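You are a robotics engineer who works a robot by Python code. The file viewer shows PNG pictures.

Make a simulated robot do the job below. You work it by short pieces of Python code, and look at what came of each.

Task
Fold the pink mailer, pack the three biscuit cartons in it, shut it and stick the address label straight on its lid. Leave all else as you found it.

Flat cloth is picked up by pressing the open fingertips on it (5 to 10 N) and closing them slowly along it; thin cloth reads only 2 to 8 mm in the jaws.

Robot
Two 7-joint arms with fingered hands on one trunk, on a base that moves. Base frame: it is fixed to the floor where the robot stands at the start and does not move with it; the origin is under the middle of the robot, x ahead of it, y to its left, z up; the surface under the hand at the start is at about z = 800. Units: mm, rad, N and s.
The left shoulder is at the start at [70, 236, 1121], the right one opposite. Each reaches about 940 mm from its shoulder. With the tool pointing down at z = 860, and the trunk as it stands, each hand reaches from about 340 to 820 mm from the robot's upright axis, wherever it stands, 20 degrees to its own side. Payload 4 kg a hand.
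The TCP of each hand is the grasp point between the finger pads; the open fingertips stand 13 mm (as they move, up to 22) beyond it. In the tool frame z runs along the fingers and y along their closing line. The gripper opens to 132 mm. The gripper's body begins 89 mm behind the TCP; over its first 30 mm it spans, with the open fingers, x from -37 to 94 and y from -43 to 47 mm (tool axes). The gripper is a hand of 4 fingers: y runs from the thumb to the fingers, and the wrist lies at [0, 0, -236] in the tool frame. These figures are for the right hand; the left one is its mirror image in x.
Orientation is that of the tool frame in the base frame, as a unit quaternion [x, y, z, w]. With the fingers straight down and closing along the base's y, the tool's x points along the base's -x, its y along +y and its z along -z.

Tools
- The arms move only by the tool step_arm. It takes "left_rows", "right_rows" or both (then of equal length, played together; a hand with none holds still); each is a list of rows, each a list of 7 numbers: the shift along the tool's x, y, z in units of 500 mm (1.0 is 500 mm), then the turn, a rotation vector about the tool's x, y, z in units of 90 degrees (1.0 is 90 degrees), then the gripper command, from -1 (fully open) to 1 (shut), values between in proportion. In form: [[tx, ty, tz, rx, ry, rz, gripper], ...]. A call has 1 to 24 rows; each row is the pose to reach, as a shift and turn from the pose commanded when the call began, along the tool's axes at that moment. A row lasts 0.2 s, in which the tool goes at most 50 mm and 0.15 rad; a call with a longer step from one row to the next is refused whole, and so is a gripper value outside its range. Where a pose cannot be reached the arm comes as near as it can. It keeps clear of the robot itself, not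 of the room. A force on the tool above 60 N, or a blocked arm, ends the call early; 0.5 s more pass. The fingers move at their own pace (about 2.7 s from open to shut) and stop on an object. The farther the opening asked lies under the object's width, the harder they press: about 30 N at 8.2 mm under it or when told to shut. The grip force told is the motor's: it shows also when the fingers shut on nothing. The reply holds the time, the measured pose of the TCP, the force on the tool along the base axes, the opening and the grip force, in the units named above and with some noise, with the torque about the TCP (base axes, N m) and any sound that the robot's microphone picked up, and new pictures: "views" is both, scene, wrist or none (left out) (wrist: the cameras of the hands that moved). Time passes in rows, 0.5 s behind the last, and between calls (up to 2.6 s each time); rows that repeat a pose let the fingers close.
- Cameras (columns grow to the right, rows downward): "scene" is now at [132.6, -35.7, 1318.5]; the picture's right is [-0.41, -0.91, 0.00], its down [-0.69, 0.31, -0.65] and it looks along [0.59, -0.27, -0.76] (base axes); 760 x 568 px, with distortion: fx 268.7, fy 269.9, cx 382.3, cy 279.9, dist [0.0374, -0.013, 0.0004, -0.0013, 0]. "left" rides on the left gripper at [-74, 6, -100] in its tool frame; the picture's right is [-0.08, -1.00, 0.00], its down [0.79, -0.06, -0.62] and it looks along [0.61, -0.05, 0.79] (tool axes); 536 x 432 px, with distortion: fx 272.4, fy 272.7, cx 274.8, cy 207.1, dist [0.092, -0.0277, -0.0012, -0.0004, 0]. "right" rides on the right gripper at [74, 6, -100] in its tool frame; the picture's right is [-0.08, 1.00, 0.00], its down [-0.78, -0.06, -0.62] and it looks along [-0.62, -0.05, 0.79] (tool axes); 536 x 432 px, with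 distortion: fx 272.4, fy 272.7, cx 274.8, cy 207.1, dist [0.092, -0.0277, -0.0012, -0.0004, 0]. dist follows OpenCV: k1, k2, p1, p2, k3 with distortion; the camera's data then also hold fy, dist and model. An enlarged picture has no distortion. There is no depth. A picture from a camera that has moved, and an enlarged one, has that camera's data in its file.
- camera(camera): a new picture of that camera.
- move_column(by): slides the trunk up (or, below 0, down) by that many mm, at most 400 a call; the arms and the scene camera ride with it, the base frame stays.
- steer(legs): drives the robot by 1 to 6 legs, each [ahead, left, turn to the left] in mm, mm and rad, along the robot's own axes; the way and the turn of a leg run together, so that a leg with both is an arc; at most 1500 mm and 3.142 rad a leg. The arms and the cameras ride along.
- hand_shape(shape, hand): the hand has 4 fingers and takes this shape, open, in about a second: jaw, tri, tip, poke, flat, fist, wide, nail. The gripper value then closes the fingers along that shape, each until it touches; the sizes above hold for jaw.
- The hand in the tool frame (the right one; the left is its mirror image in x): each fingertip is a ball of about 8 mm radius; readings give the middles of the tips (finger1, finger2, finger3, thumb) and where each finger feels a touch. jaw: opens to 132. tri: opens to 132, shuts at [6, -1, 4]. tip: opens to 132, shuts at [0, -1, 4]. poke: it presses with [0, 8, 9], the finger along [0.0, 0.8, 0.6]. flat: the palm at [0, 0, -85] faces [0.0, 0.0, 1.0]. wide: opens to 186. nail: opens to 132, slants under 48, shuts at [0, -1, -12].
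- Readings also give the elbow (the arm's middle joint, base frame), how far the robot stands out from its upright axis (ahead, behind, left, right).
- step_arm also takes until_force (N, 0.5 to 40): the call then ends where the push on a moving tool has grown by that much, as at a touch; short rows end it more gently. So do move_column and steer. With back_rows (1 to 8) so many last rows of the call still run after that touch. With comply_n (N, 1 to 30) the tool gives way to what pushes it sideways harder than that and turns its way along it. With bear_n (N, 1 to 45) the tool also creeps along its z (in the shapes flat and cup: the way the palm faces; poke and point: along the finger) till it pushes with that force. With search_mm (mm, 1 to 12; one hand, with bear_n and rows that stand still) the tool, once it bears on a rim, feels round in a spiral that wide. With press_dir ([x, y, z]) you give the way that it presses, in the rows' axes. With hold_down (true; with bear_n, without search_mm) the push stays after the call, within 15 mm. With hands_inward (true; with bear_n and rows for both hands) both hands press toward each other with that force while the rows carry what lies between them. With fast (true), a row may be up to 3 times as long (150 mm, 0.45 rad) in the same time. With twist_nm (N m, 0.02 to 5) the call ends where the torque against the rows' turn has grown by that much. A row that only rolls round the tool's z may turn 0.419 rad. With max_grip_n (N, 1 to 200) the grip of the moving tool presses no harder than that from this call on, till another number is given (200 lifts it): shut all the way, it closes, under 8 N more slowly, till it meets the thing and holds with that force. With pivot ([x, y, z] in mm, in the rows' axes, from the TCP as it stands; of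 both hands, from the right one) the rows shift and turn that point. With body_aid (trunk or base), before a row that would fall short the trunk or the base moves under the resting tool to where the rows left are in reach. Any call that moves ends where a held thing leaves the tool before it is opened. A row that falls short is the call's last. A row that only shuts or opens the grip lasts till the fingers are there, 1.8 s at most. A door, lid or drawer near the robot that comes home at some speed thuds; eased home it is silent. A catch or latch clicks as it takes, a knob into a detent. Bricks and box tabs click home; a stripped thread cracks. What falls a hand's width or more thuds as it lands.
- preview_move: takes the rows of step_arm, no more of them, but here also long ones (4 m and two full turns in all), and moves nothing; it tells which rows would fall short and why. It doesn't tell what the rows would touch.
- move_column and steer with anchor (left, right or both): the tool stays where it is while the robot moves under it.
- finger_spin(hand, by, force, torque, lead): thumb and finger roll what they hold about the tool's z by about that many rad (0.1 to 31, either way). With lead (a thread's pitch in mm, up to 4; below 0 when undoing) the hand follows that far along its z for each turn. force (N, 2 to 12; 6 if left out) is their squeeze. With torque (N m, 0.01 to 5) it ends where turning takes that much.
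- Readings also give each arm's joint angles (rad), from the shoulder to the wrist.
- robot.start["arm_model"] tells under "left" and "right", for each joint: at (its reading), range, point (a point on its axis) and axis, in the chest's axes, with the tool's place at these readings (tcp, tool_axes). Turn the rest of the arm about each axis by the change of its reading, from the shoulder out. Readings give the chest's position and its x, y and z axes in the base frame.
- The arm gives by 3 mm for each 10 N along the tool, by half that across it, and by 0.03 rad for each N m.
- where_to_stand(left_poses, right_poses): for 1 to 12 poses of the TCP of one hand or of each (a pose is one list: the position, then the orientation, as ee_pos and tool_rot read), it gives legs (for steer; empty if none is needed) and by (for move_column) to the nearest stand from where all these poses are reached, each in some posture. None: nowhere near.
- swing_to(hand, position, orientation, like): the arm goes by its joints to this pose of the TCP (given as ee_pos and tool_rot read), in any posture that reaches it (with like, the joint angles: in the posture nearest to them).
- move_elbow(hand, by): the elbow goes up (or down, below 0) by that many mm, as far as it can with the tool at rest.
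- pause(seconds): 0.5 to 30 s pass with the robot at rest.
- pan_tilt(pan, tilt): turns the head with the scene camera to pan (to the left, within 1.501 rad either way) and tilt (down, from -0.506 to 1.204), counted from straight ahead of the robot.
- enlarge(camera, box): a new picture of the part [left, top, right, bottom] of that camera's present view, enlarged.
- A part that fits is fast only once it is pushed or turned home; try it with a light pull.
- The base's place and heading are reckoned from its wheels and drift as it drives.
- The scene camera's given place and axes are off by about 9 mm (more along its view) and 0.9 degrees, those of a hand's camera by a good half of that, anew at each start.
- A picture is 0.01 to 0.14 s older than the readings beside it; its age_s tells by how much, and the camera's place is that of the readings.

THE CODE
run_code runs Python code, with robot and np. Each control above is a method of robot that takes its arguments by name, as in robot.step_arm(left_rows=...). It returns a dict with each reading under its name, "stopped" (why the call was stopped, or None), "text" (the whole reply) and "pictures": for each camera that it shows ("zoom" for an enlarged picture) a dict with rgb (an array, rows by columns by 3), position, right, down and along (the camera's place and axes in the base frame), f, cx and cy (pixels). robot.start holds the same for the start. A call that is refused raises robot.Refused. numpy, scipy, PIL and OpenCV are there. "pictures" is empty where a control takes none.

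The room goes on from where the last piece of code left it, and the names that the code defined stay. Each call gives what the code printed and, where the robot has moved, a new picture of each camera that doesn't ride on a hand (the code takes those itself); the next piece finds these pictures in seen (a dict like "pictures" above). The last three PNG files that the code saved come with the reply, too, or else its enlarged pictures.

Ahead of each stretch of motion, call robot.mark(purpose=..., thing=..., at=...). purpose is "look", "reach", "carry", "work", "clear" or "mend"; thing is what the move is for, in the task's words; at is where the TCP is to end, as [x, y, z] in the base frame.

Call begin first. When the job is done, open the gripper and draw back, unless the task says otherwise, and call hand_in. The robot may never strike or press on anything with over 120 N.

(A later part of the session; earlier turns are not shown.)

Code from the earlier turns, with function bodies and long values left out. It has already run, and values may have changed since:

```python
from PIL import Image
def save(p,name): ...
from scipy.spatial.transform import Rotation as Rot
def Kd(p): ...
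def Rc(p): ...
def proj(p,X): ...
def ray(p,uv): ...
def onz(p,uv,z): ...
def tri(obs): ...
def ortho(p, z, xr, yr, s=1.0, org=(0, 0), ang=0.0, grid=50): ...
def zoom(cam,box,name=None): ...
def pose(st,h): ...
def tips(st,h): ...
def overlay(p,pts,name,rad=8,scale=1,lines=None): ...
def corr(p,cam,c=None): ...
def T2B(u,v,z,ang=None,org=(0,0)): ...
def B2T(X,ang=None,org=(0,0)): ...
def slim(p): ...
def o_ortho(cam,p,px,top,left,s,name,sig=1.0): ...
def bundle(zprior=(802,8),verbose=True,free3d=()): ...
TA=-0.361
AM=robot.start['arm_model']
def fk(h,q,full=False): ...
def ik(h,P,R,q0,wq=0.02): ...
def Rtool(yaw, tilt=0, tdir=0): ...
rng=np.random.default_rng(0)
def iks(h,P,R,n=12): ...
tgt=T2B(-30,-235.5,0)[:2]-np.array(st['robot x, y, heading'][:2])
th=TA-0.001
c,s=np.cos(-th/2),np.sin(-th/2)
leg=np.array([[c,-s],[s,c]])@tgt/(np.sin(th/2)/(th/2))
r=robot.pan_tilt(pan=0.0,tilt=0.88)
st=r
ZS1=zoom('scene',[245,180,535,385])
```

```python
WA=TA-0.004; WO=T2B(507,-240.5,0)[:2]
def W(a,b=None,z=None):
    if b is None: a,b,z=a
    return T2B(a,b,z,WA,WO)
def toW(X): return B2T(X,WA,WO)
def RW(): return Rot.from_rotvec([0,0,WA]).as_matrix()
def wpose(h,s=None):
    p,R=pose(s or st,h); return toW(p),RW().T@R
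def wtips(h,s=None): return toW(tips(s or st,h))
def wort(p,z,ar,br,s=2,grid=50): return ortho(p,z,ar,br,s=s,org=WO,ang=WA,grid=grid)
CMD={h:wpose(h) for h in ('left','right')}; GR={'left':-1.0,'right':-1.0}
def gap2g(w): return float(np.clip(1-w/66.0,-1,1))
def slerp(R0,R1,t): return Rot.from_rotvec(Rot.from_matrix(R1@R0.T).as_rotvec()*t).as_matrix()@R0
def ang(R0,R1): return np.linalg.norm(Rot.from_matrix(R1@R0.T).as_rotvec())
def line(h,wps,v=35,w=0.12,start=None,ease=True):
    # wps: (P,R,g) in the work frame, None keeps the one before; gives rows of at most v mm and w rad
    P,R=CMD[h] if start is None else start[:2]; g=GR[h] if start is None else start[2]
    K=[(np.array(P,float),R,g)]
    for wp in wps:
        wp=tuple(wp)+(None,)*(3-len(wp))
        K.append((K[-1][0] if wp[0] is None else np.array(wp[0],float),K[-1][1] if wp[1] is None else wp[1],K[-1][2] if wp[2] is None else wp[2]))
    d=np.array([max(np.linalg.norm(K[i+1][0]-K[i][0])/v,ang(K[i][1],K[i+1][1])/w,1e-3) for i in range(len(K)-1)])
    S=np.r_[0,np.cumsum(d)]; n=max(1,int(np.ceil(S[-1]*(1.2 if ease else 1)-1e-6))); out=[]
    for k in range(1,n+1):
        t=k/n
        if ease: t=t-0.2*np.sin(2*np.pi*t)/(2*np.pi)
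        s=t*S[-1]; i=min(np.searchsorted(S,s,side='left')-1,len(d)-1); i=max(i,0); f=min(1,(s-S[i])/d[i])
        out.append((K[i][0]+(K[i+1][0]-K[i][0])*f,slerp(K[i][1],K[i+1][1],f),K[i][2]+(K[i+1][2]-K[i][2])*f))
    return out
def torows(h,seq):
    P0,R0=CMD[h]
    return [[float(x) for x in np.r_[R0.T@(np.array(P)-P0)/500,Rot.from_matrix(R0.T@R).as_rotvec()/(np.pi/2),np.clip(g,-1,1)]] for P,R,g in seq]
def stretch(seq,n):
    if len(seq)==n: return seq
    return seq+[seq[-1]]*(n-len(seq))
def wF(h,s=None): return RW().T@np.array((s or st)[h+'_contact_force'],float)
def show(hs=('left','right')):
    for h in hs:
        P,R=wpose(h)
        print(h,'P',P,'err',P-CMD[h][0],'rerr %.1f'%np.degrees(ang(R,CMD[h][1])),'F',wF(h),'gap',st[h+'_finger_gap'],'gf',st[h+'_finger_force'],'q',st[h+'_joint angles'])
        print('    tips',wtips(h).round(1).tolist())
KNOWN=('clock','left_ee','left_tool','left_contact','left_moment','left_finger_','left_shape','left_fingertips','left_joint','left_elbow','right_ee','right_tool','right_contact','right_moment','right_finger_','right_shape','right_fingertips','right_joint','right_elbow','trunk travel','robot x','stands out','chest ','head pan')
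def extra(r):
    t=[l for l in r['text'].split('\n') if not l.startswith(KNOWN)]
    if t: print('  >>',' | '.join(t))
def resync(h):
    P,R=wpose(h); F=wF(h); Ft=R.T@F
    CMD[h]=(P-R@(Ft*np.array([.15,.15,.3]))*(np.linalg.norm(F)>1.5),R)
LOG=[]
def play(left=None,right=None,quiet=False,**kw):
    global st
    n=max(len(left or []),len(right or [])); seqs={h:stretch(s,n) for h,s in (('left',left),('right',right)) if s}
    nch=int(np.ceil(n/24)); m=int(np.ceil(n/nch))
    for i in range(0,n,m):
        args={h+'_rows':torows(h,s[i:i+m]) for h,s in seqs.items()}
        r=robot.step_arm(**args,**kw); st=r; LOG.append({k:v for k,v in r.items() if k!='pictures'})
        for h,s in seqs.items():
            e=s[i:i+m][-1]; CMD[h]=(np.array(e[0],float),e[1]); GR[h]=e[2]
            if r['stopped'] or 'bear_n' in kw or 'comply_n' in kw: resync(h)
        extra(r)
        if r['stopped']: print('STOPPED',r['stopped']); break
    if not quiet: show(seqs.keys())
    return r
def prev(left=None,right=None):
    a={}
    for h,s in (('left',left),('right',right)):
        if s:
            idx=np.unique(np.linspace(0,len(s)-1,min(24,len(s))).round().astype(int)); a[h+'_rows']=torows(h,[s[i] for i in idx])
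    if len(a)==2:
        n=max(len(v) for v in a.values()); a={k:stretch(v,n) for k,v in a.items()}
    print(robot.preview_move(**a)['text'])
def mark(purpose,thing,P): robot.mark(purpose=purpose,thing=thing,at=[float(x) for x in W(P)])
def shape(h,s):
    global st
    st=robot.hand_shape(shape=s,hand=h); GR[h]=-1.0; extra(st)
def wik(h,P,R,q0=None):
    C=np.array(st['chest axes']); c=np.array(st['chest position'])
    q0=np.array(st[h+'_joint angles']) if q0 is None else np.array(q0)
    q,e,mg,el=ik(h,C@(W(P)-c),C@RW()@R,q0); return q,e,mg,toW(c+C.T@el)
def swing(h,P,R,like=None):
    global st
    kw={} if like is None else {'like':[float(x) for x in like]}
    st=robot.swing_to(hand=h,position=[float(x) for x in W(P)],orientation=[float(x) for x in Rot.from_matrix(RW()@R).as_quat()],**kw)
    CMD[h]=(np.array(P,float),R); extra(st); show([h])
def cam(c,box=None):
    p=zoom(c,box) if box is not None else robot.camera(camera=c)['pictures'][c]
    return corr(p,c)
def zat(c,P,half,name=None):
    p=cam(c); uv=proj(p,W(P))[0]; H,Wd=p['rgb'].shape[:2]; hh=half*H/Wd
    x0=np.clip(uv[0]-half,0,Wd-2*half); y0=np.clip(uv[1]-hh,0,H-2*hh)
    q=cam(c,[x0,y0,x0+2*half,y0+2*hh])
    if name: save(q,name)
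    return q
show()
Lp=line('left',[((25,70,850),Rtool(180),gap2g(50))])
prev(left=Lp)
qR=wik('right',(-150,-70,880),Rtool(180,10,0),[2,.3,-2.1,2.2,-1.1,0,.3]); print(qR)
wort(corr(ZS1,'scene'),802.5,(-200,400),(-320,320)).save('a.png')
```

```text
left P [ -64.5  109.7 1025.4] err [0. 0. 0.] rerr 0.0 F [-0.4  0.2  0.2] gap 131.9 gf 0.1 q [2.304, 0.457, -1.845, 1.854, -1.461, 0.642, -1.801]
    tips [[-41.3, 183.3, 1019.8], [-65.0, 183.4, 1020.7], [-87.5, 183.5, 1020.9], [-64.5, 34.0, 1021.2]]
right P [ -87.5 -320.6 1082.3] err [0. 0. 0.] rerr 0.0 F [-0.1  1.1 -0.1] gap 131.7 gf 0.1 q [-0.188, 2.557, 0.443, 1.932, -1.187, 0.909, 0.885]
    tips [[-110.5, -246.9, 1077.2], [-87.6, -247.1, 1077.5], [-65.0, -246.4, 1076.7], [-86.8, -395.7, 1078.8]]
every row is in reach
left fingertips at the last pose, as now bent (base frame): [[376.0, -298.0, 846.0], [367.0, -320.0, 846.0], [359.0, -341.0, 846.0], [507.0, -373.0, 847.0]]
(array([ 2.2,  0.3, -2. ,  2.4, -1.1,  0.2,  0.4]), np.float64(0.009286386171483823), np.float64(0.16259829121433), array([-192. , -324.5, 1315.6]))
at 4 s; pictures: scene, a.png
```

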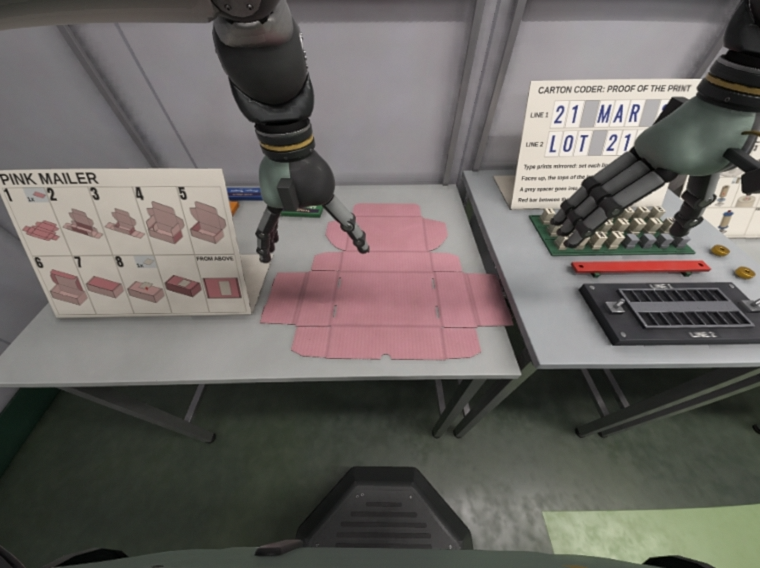

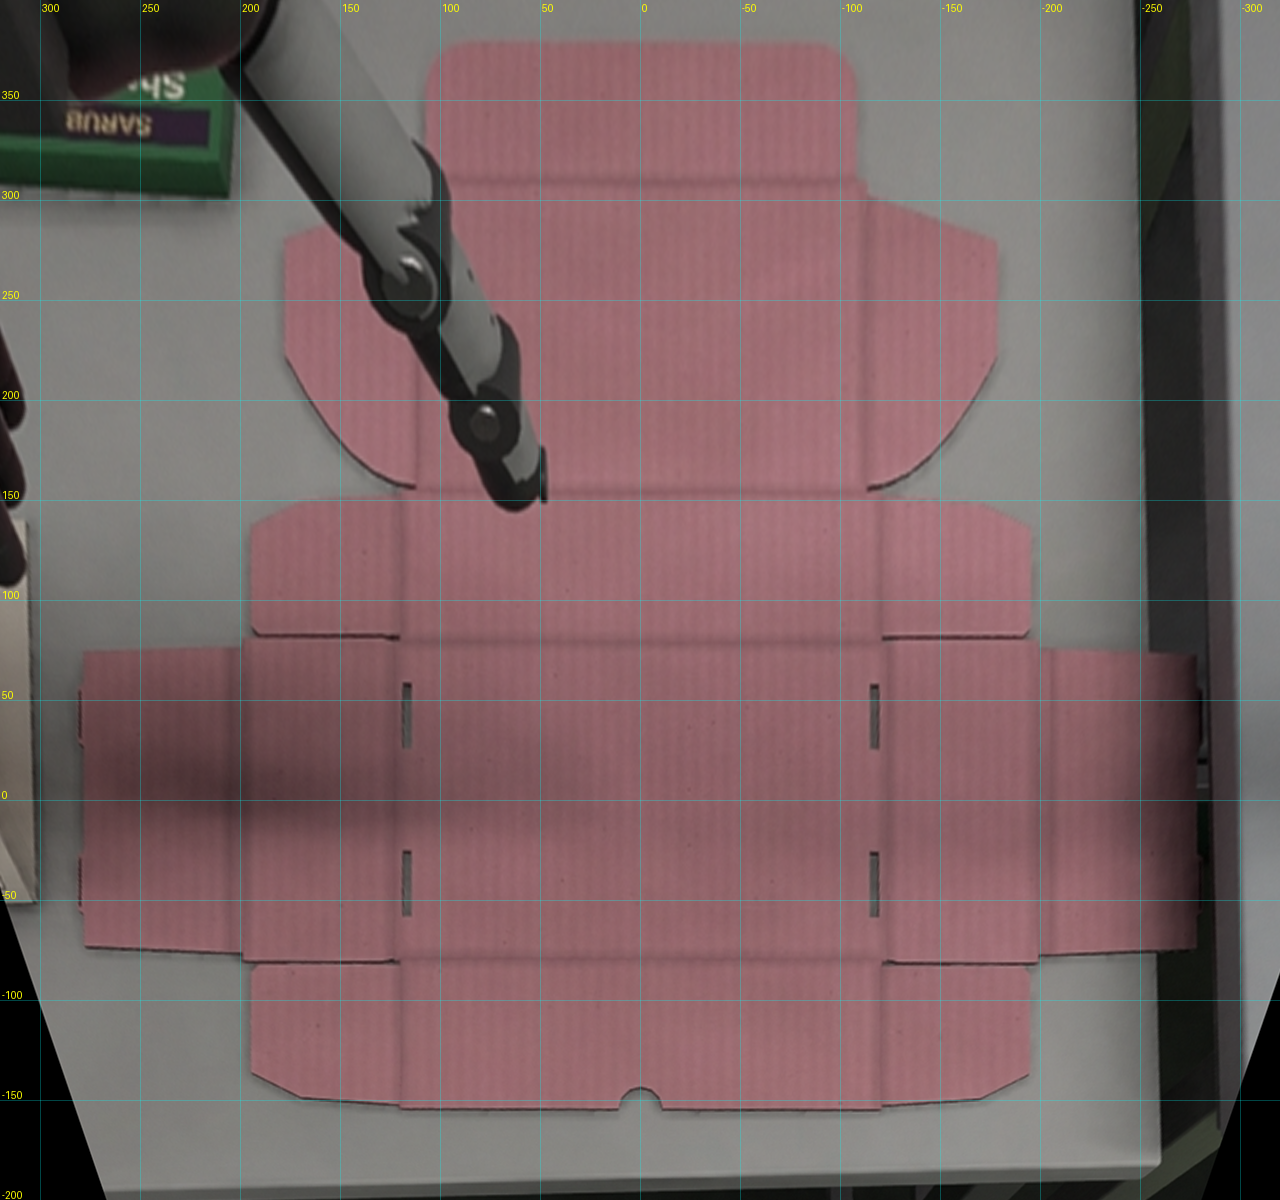

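```python
mark('reach','pink mailer: hold its base down',(25,70,822))
play(left=line('left',[((25,70,836),Rtool(180),gap2g(50))]))
play(left=line('left',[((25,70,812),)],v=4,ease=False),until_force=5)
mark('reach','pink mailer: front wall',(-150,-70,880))
shape('right','nail')
swing('right',(-150,-70,880),Rtool(180,10,0),like=qR[0])
print(st['text'])
```

```text
>> left joints allow a turn about the tool's z of: [2.967, -3.316]
left P [ 23.1  71.4 835.8] err [-1.9  1.4 -0.2] rerr 0.4 F [ 0.6 -0.3  0.2] gap 50.4 gf 0.1 q [1.951, 0.258, -2.056, 1.567, -1.183, 0.367, -0.283]
    tips [[-10.2, 94.4, 831.2], [-9.9, 71.8, 831.5], [-9.4, 48.2, 830.6], [58.2, 71.5, 831.9]]
  >> left joints allow a turn about the tool's z of: [2.967, -3.316] | stopped in row 6 (left hand): the force on the tool changed by as much as was asked; the commanded pose now lies on the row's line, as far along as the tool got
STOPPED stopped in row 6 (left hand): the force on the tool changed by as much as was asked; the commanded pose now lies on the row's line, as far along as the tool got
left P [ 23.8  69.9 817.3] err [0. 0. 0.] rerr 0.0 F [ 0.4 -0.7 -0.1] gap 49.9 gf 0.0 q [1.916, 0.251, -2.065, 1.557, -1.166, 0.339, -0.283]
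    tips [[-9.4, 92.8, 812.7], [-9.2, 70.2, 812.9], [-8.7, 46.6, 812.0], [58.9, 69.9, 813.5]]
right P [-149.6  -70.5  881.2] err [ 0.4 -0.5  1.2] rerr 0.2 F [ 0.6 -0.6  0.1] gap 131.7 gf 0.1 q [2.197, 0.354, -1.937, 2.361, -1.133, 0.157, 0.393]
    tips [[-251.4, -94.2, 874.3], [-221.1, -70.5, 863.8], [-251.5, -47.1, 874.6], [-74.4, -70.3, 889.7]]
clock: 17.0
left_ee_pos: [436.8, -347.0, 817.5]
left_tool_rot: [-0.565, 0.825, 0.0, -0.002]
left_contact_force: [-0.4, 0.0, -0.4]
left_moment: [-0.02, -0.01, 0.01]
left_finger_gap: 49.8
left_finger_force: 0.0
left_shape: jaw
left_fingertips: [[-22.8, 33.4, 4.6], [-0.2, 33.0, 4.4], [23.4, 32.4, 5.4], [-0.2, -35.1, 3.8]]
left_joint angles: [1.918, 0.25, -2.066, 1.559, -1.164, 0.339, -0.279]
left_elbow: [363.1, -77.9, 1220.3]
right_ee_pos: [224.5, -416.5, 881.2]
right_tool_rot: [-0.565, 0.82, -0.07, 0.05]
right_contact_force: [0.3, -0.8, 0.1]
right_moment: [-0.02, -0.01, 0.01]
right_finger_gap: 131.7
right_finger_force: 0.1
right_shape: nail
right_fingertips: [[23.7, 101.5, -10.7], [0.0, 73.5, 4.9], [-23.4, 101.5, -10.9], [-0.1, -75.5, 4.5]]
right_joint angles: [2.197, 0.354, -1.937, 2.361, -1.133, 0.157, 0.393]
right_elbow: [97.7, -643.2, 1305.7]
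trunk travel left (down, up): [-599.0, 341.0]
robot x, y, heading: [-111.0, -214.2, -0.366]
stands out: [633.0, 288.0, 372.0, 407.0]
chest position: [-109.7, -213.5, 1120.6]
chest axes: [[0.9346, -0.3558, -0.0036], [0.3558, 0.9346, 0.0001], [0.0034, -0.0014, 1.0]]
head pan, tilt: [0.002, 0.878]
at 17 s; pictures: scene
```

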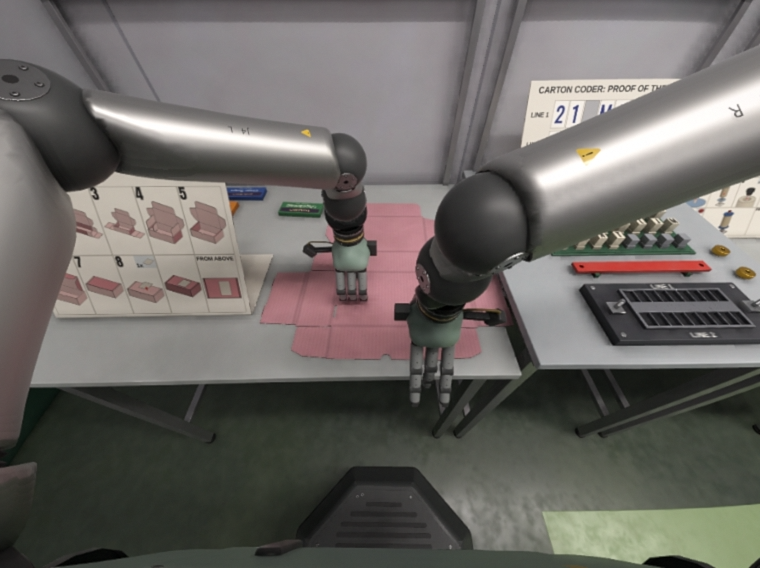

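```python
mark('work','pink mailer: hold its base down',(24,70,815))
play(left=[CMD['left']+(GR['left'],)]*4,bear_n=7,hold_down=True)
mark('reach','pink mailer: front wall',(-137,-70,825))
play(right=line('right',[((-137,-70,828),None,gap2g(44))],v=10)); print(st['right_fingertips']); show(['left'])
pR=cam('right'); overlay(pR,tips(st,'right'),'a.png',scale=2)
pL=cam('left'); overlay(pL,tips(st,'right'),'b.png',scale=2)
```

```text
>> left_mean force: [-0.36, 1.24, 6.87] | left_still pressing with: 7 | left_touch: [[-24.0, 32.4, 13.7], [-1.1, 32.5, 14.0], [22.5, 33.0, 13.3], -] | right_mean force: [-0.13, -0.11, -0.2] | left joints allow a turn about the tool's z of: [2.967, -3.316]
left P [ 24.2  70.1 817. ] err [-0.1  0.3  2.3] rerr 0.0 F [-1.   1.8  7.5] gap 51.1 gf 0.0 q [1.915, 0.248, -2.066, 1.552, -1.166, 0.342, -0.284]
    tips [[-9.1, 93.1, 812.4], [-8.8, 70.5, 812.7], [-8.3, 46.9, 811.8], [59.1, 69.7, 813.6]]
  >> left_still pressing with: 7 | left_touch: [[-23.5, 33.6, 14.1], [-0.1, 33.2, 14.0], [21.6, 33.5, 14.1], [1.0, -39.4, 13.9]] | right joints allow a turn about the tool's z of: [2.618, -3.316]
right P [-138.   -70.4  829.1] err [-1.  -0.4  1.1] rerr 0.2 F [ 0.3  0.6 -0.5] gap 56.4 gf 2.6 q [2.072, 0.318, -2.023, 2.304, -1.11, 0.009, 0.347]
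    tips [[-238.4, -93.9, 821.4], [-171.2, -71.0, 832.3], [-238.6, -47.6, 822.0], [-100.0, -70.4, 839.5]]
[[23.4, 100.2, -9.7], [0.5, 32.1, -8.8], [-22.9, 100.3, -10.2], [0.0, -39.2, -3.7]]
left P [ 24.3  70.1 817.2] err [-0.   0.2  2.5] rerr 0.3 F [-0.6  1.3  6.4] gap 50.2 gf 0.1 q [1.916, 0.246, -2.068, 1.55, -1.166, 0.342, -0.284]
    tips [[-9.0, 93.0, 812.8], [-8.7, 70.4, 813.0], [-8.2, 46.8, 812.0], [59.6, 70.1, 813.1]]
at 20 s; pictures: scene, a.png, b.png
```

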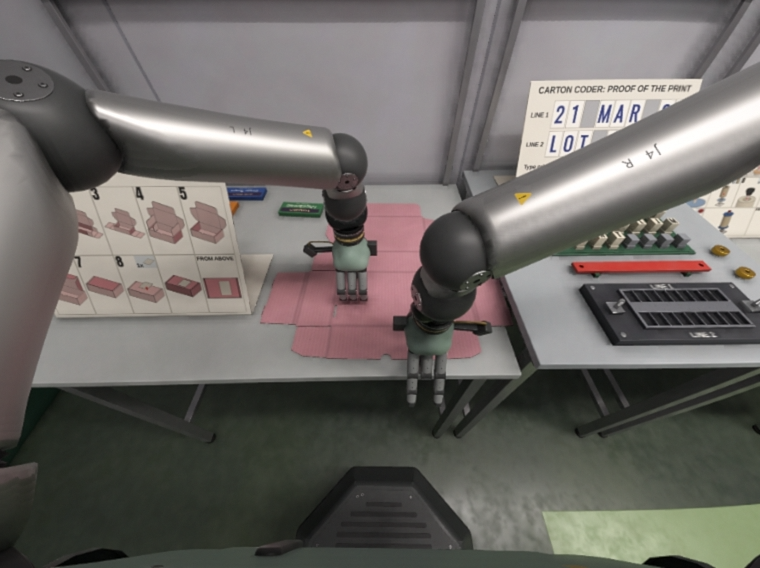

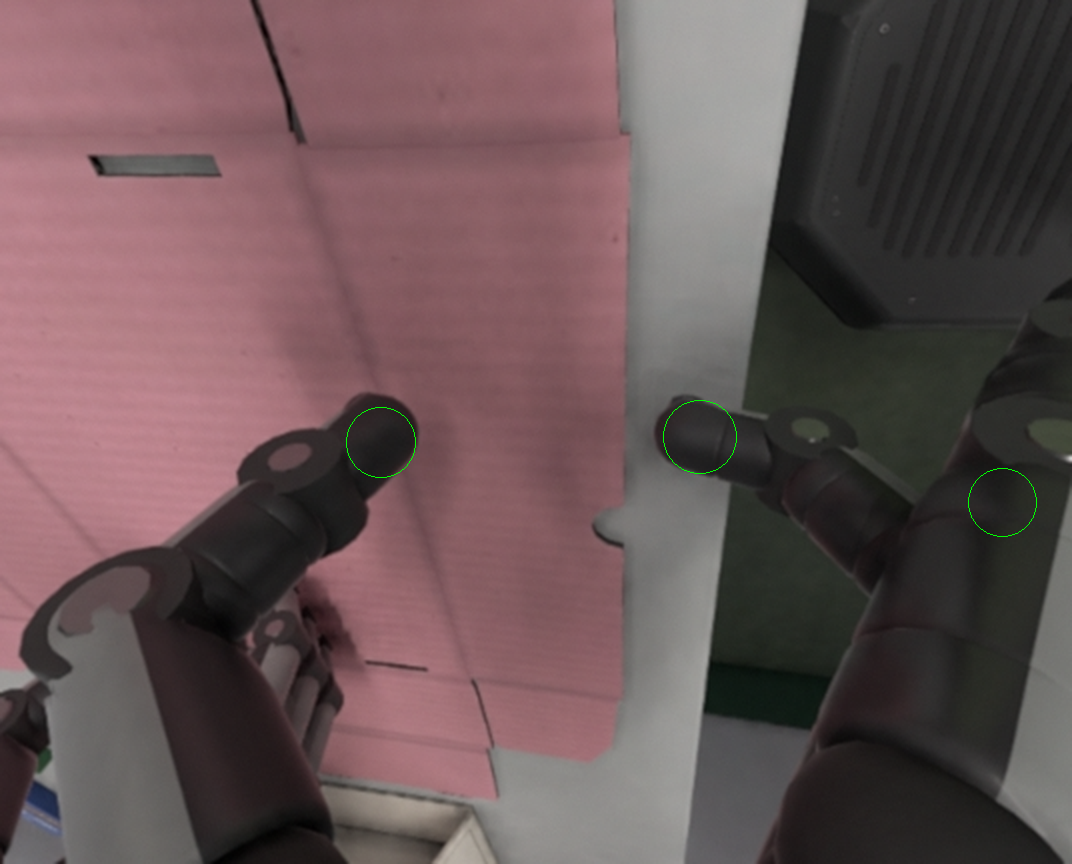

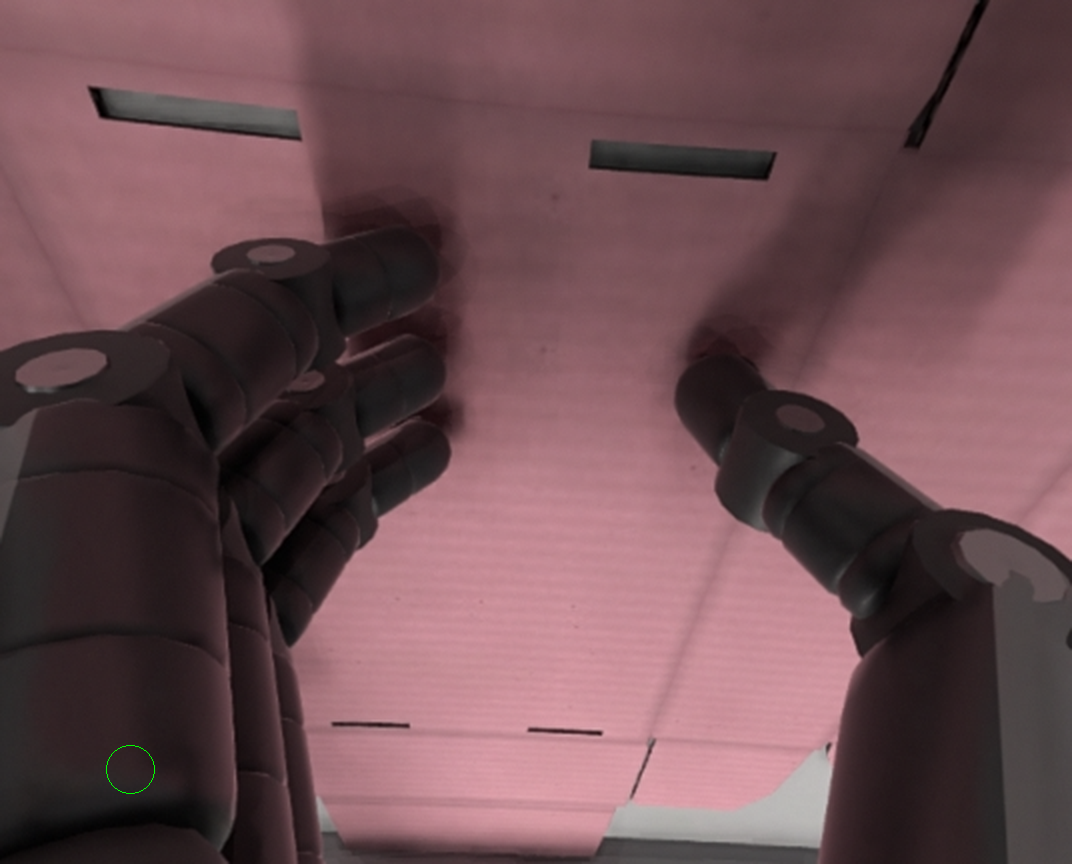

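```python
r=robot.preview_move(right_rows=[[0,0,0,0,0,0,GR['right']]]); print(r['text'])
z=cam('right',[160,160,440,290]); Image.fromarray(z['rgb']).resize((1072,868),Image.LANCZOS).save('a.png')
wort(cam('right'),802.5,(-200,0),(-160,40),s=4).save('b.png')
```

```text
every row is in reach
right fingertips at the last pose, as now bent (base frame): [[135.0, -406.0, 820.0], [210.0, -410.0, 835.0], [151.0, -363.0, 819.0], [264.0, -431.0, 843.0]]
at 20 s; pictures: scene, a.png, b.png
```

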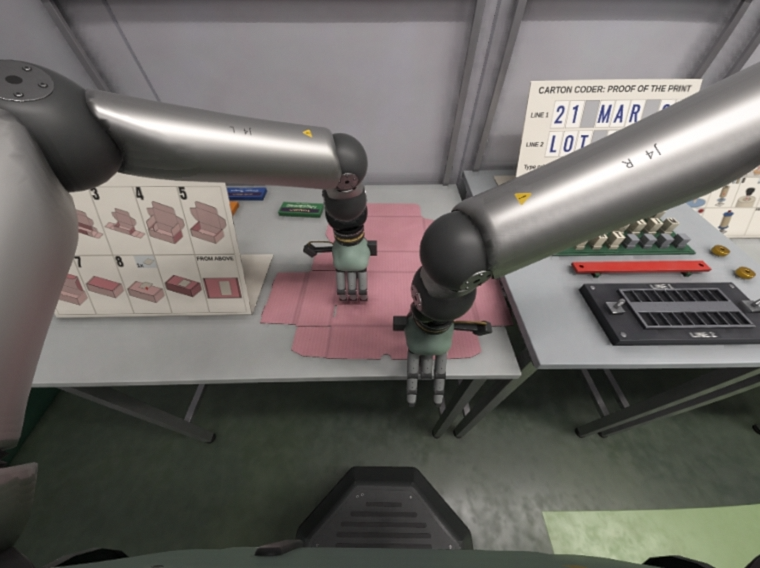

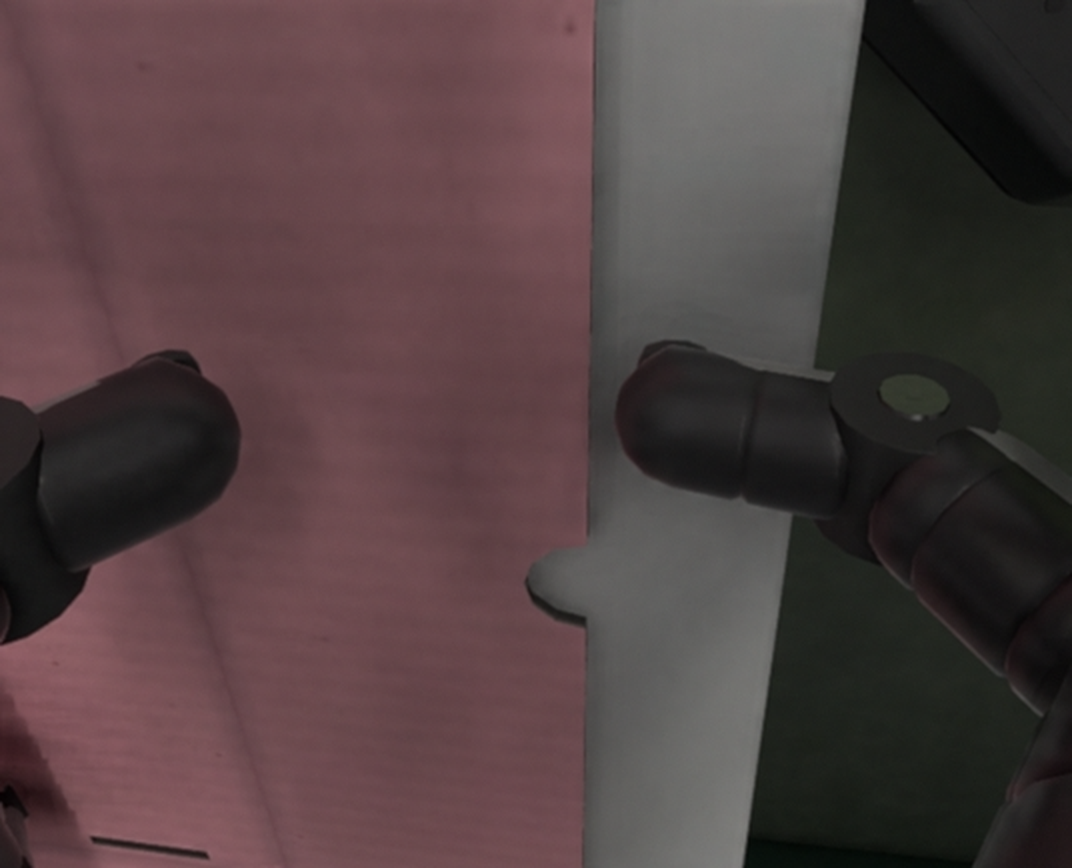

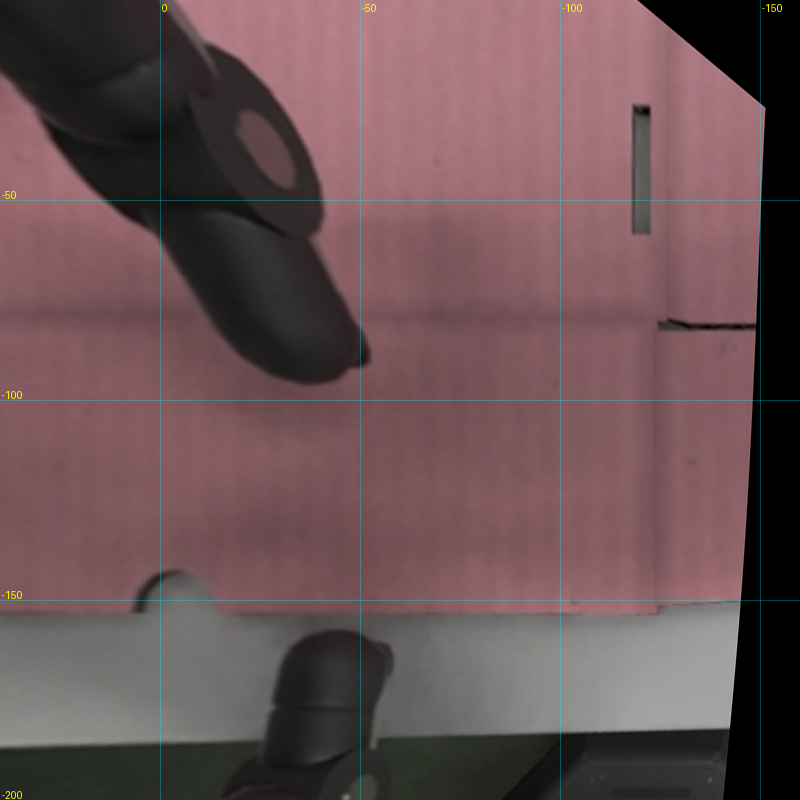

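```python
def ontool(c,p,uv,x):
    # point of a hand camera's picture on the plane x=const of its tool frame
    P,R=pose(st,c); v=R.T@ray(p,uv)[0]; o=R.T@(p['position']-P); return o+v*(x-o[0])/v[0]
pR=cam('right')
print('joints',ontool('right',pR,(811/2,428/2),9),ontool('right',pR,(291/2,456/2),9),ontool('right',pR,(105/2,598/2),11))
mark('reach','pink mailer: front wall edge',(-137,-70,805))
play(right=line('right',[((-137,-70,812),)],v=10)+line('right',[((-137,-70,799),)],v=2,ease=False,start=(np.array([-137,-70,812.]),CMD['right'][1],GR['right'])),until_force=2.5)
print(st['right_fingertips'])
z=cam('right',[160,160,440,290]); Image.fromarray(z['rgb']).resize((1072,868),Image.LANCZOS).save('a.png')
```

```text
joints [  9.   50.  -17.5] [  9.  -51.5 -16.8] [ 11.  -65.8 -48.7]
  >> left_still pressing with: 7 | left_touch: [[-23.8, 32.7, 14.2], [-1.5, 33.1, 14.8], -, [-1.1, -39.4, 14.1]] | right_touch: [-, [-0.8, 30.7, -2.8], -, -] | right joints allow a turn about the tool's z of: [2.618, -3.316] | stopped in row 9 (right hand): the force on the tool changed by as much as was asked; the commanded pose now lies on the row's line, as far along as the tool got
STOPPED stopped in row 9 (right hand): the force on the tool changed by as much as was asked; the commanded pose now lies on the row's line, as far along as the tool got
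right P [-136.6  -70.8  801.8] err [0. 0. 0.] rerr 0.0 F [ 0.2  0.5 -0.4] gap 42.5 gf 0.1 q [2.019, 0.295, -2.07, 2.286, -1.084, -0.063, 0.337]
    tips [[-236.5, -93.5, 794.0], [-168.2, -70.4, 807.2], [-235.8, -47.9, 793.6], [-107.0, -71.0, 818.9]]
[[22.7, 99.8, -9.5], [-0.4, 30.2, -10.7], [-22.9, 99.1, -8.9], [0.2, -32.1, -11.8]]
at 23 s; pictures: scene, a.png
```

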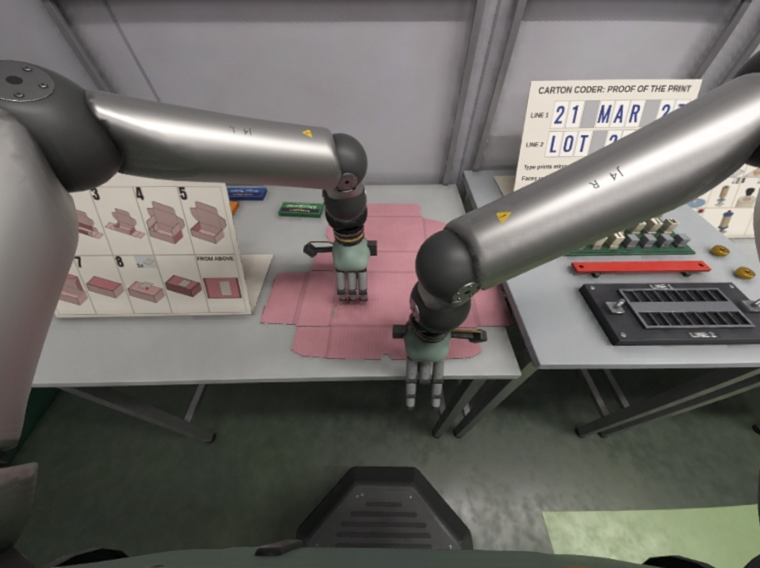

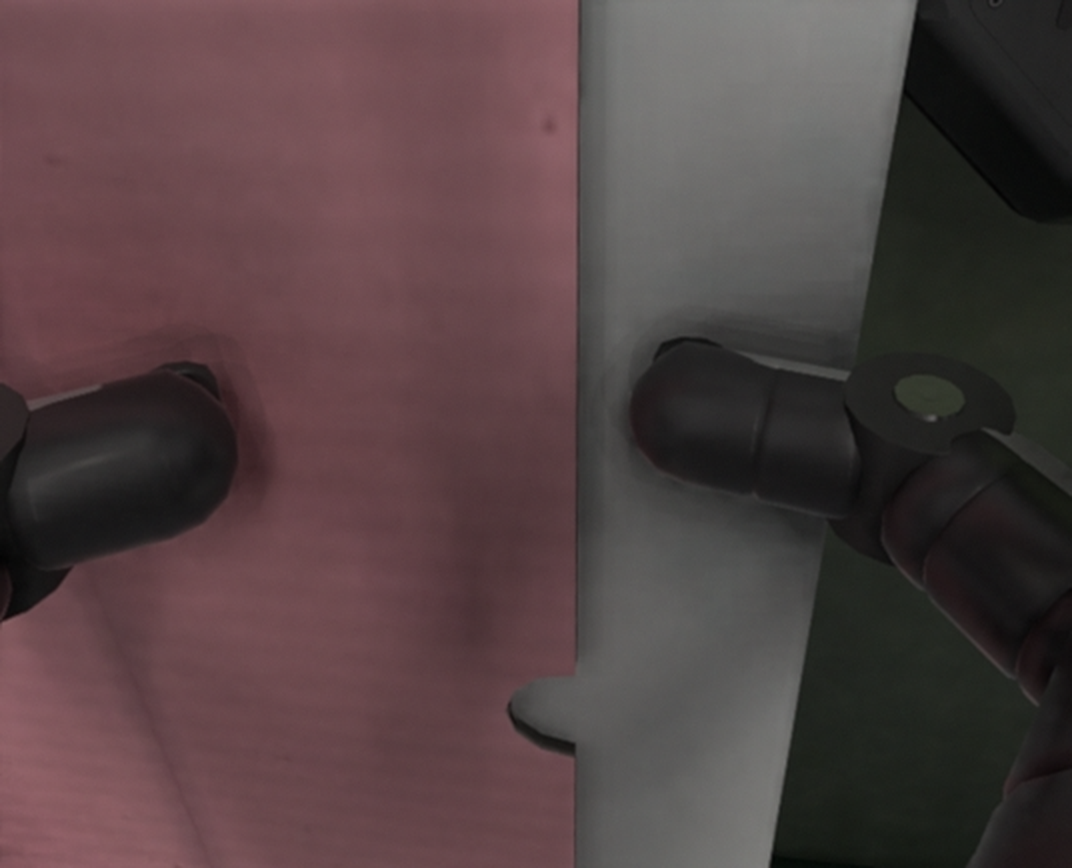

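```python
mark('work','pink mailer: front wall',(-125,-70,801))
P0=CMD['right'][0].copy()
play(right=line('right',[(P0+[1,0,-0.7],),(P0+[14,0,-0.7],)],v=1.5,ease=False),until_force=3.5)
print(st['right_fingertips']); show(['left'])
z=cam('right',[160,160,440,290]); Image.fromarray(z['rgb']).resize((1072,868),Image.LANCZOS).save('a.png')
```

```text
>> left_still pressing with: 7 | left_touch: [[-23.1, 33.1, 14.0], [-0.2, 33.4, 14.2], [22.6, 32.8, 15.3], [-1.6, -38.9, 15.1]] | right_touch: [-, [-0.2, 28.9, -4.0], -, -] | right joints allow a turn about the tool's z of: [2.618, -3.316] | stopped in row 9 (right hand): the force on the tool changed by as much as was asked; the commanded pose now lies on the row's line, as far along as the tool got
STOPPED stopped in row 9 (right hand): the force on the tool changed by as much as was asked; the commanded pose now lies on the row's line, as far along as the tool got
right P [-129.1  -71.   801.6] err [-0.   0.1  0.6] rerr 0.0 F [0.2 0.4 1.9] gap 43.0 gf 0.1 q [2.016, 0.302, -2.073, 2.257, -1.082, -0.052, 0.304]
    tips [[-229.1, -93.8, 793.8], [-160.7, -70.6, 807.0], [-228.3, -48.2, 793.4], [-99.6, -70.7, 820.2]]
[[22.7, 99.8, -9.5], [-0.4, 30.2, -10.7], [-22.9, 99.1, -8.9], [-0.3, -32.3, -13.3]]
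left P [ 24.2  69.9 817.2] err [-0.2  0.   2.5] rerr 0.2 F [-0.7  0.9  6.6] gap 49.8 gf 0.1 q [1.915, 0.246, -2.068, 1.55, -1.166, 0.342, -0.284]
    tips [[-9.1, 92.9, 812.7], [-8.9, 70.3, 812.9], [-8.4, 46.7, 812.0], [59.4, 69.9, 813.2]]
at 26 s; pictures: scene, a.png
```

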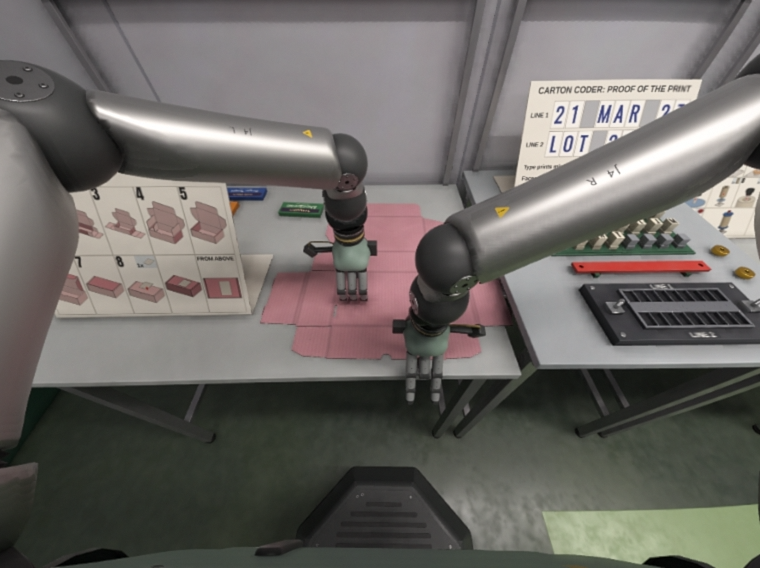

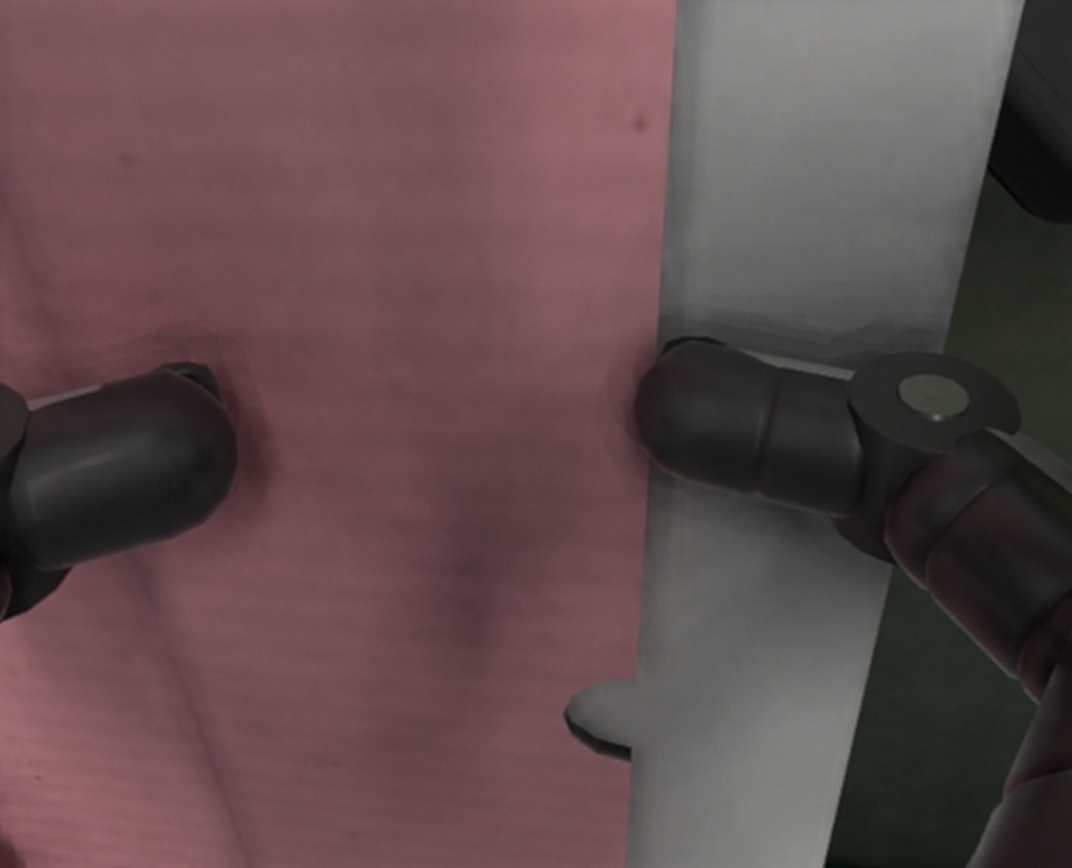

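```python
P0=CMD['right'][0].copy(); print(P0)
play(right=line('right',[(P0+[3,0,0],)],v=1.0,ease=False)+[(P0+[3,0,0],CMD['right'][1],GR['right'])]*2)
print(st['right_fingertips']); show(['left'])
z=cam('right',[160,160,440,290]); Image.fromarray(z['rgb']).resize((1072,868),Image.LANCZOS).save('a.png')
zat('scene',(-154,-50,800),64,'b.png');
```

```text
[-129.1  -71.1  801. ]
  >> left_mean force: [0.4, 1.04, 7.08] | left_still pressing with: 7 | left_touch: [[-23.5, 32.6, 13.7], [-1.6, 33.2, 13.9], [21.5, 32.1, 14.1], -] | right_mean force: [-3.78, 0.61, 4.37] | right_touch: [-, [-0.3, 27.6, -5.0], -, -] | right joints allow a turn about the tool's z of: [2.793, -3.316]
right P [-126.7  -70.1  801.9] err [-0.6  1.   0.9] rerr 0.2 F [-3.9 -1.3  5.4] gap 43.6 gf 0.2 q [2.012, 0.304, -2.073, 2.248, -1.082, -0.049, 0.293]
    tips [[-226.6, -93.0, 794.4], [-159.6, -69.8, 807.9], [-226.0, -47.4, 794.0], [-97.1, -69.7, 820.5]]
[[22.7, 99.8, -9.5], [-0.4, 31.4, -11.5], [-22.9, 99.1, -8.9], [-0.3, -32.3, -13.3]]
left P [ 24.3  69.9 817.1] err [-0.1  0.1  2.4] rerr 0.1 F [0.3 1.2 7.4] gap 49.8 gf 0.0 q [1.913, 0.244, -2.068, 1.546, -1.166, 0.342, -0.286]
    tips [[-9.0, 92.9, 812.5], [-8.8, 70.3, 812.8], [-8.3, 46.7, 811.9], [59.5, 70.0, 813.1]]
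at 27 s; pictures: scene, a.png, b.png
```

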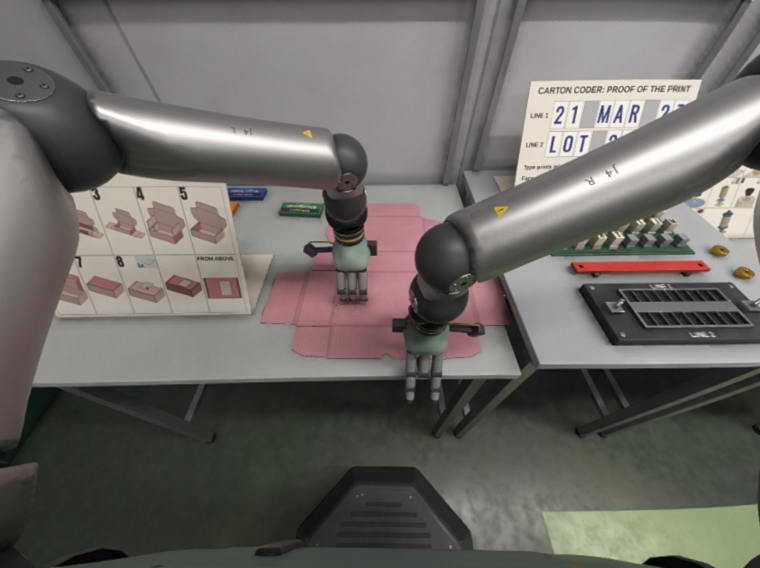

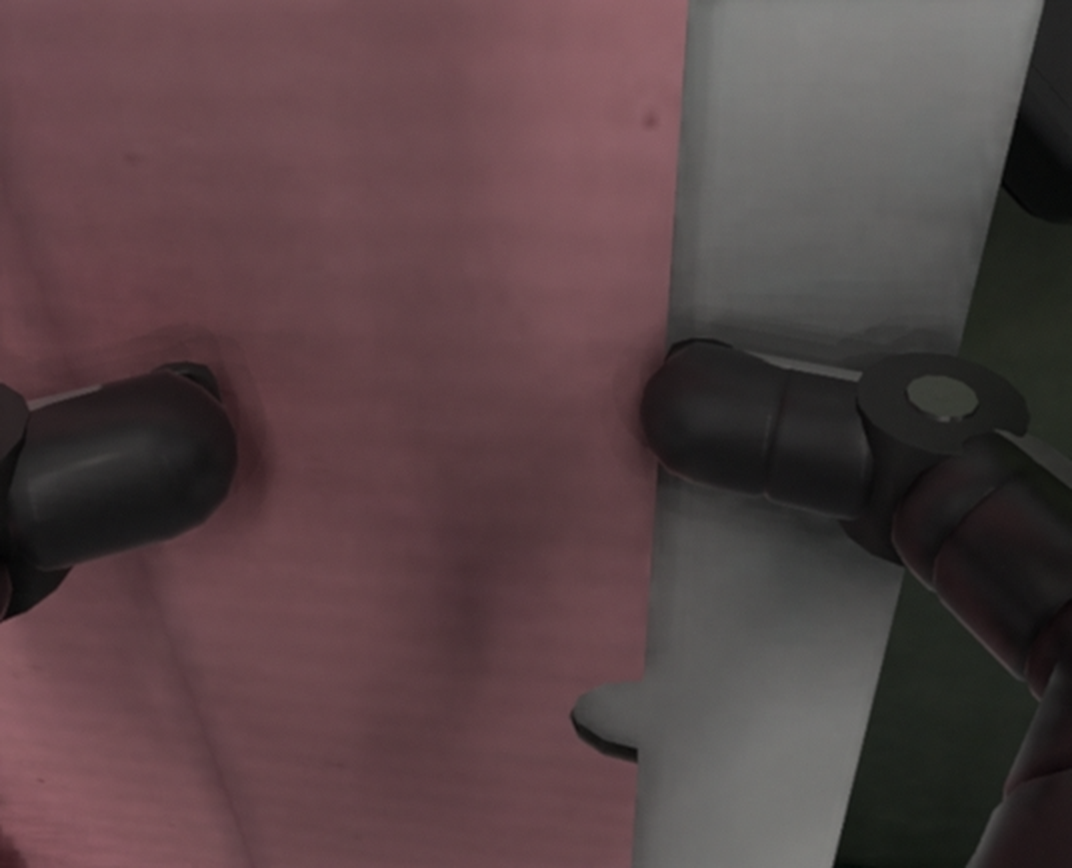

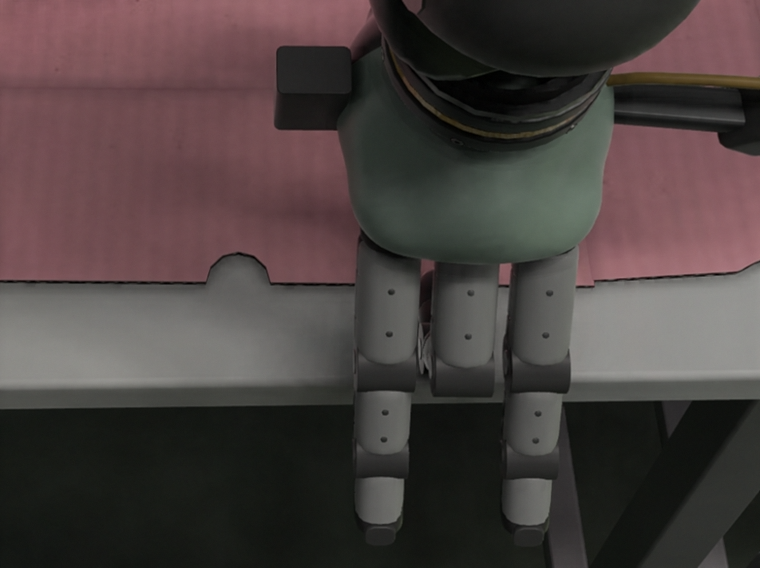

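```python
P0=CMD['right'][0].copy(); R0_=CMD['right'][1]
seq=[(P0+[75.5*(1-np.cos(t))+0.5,0,75.5*np.sin(t)],R0_,GR['right']) for t in np.radians([1,2.5,4.5,7,10,13,15,15,15])]
mark('work','pink mailer: front wall',seq[-1][0])
play(right=seq)
print(st['right_fingertips']); show(['left'])
z=cam('right'); Image.fromarray(z['rgb']).resize((1072,868),Image.LANCZOS).save('a.png')
zat('scene',(-120,0,800),130,'b.png');
```

```text
>> left_mean force: [1.15, -0.88, 6.7] | left_still pressing with: 7 | left_touch: [[-23.8, 32.6, 13.7], [-0.7, 34.3, 14.0], [21.0, 32.5, 13.8], -] | right_mean force: [-0.15, 0.36, -0.01] | right joints allow a turn about the tool's z of: [2.793, -3.316]
right P [-121.2  -69.1  819.1] err [ 1.9  1.9 -1.5] rerr 0.2 F [0.2 0.2 0.9] gap 42.3 gf 0.0 q [2.049, 0.319, -2.047, 2.251, -1.1, -0.005, 0.291]
    tips [[-221.1, -92.1, 811.3], [-152.8, -69.4, 825.0], [-220.4, -46.5, 810.8], [-91.6, -68.8, 837.8]]
[[22.7, 99.8, -9.5], [0.2, 30.1, -11.2], [-22.9, 99.1, -8.9], [-0.3, -32.3, -13.3]]
left P [ 24.6  70.1 817.6] err [0.3 0.2 2.9] rerr 0.2 F [1.4 0.2 7.6] gap 50.9 gf 0.0 q [1.913, 0.248, -2.066, 1.55, -1.166, 0.342, -0.284]
    tips [[-8.7, 93.0, 813.2], [-9.4, 70.2, 813.3], [-7.9, 46.8, 812.5], [58.3, 70.6, 814.2]]
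at 29 s; pictures: scene, a.png, b.png
```

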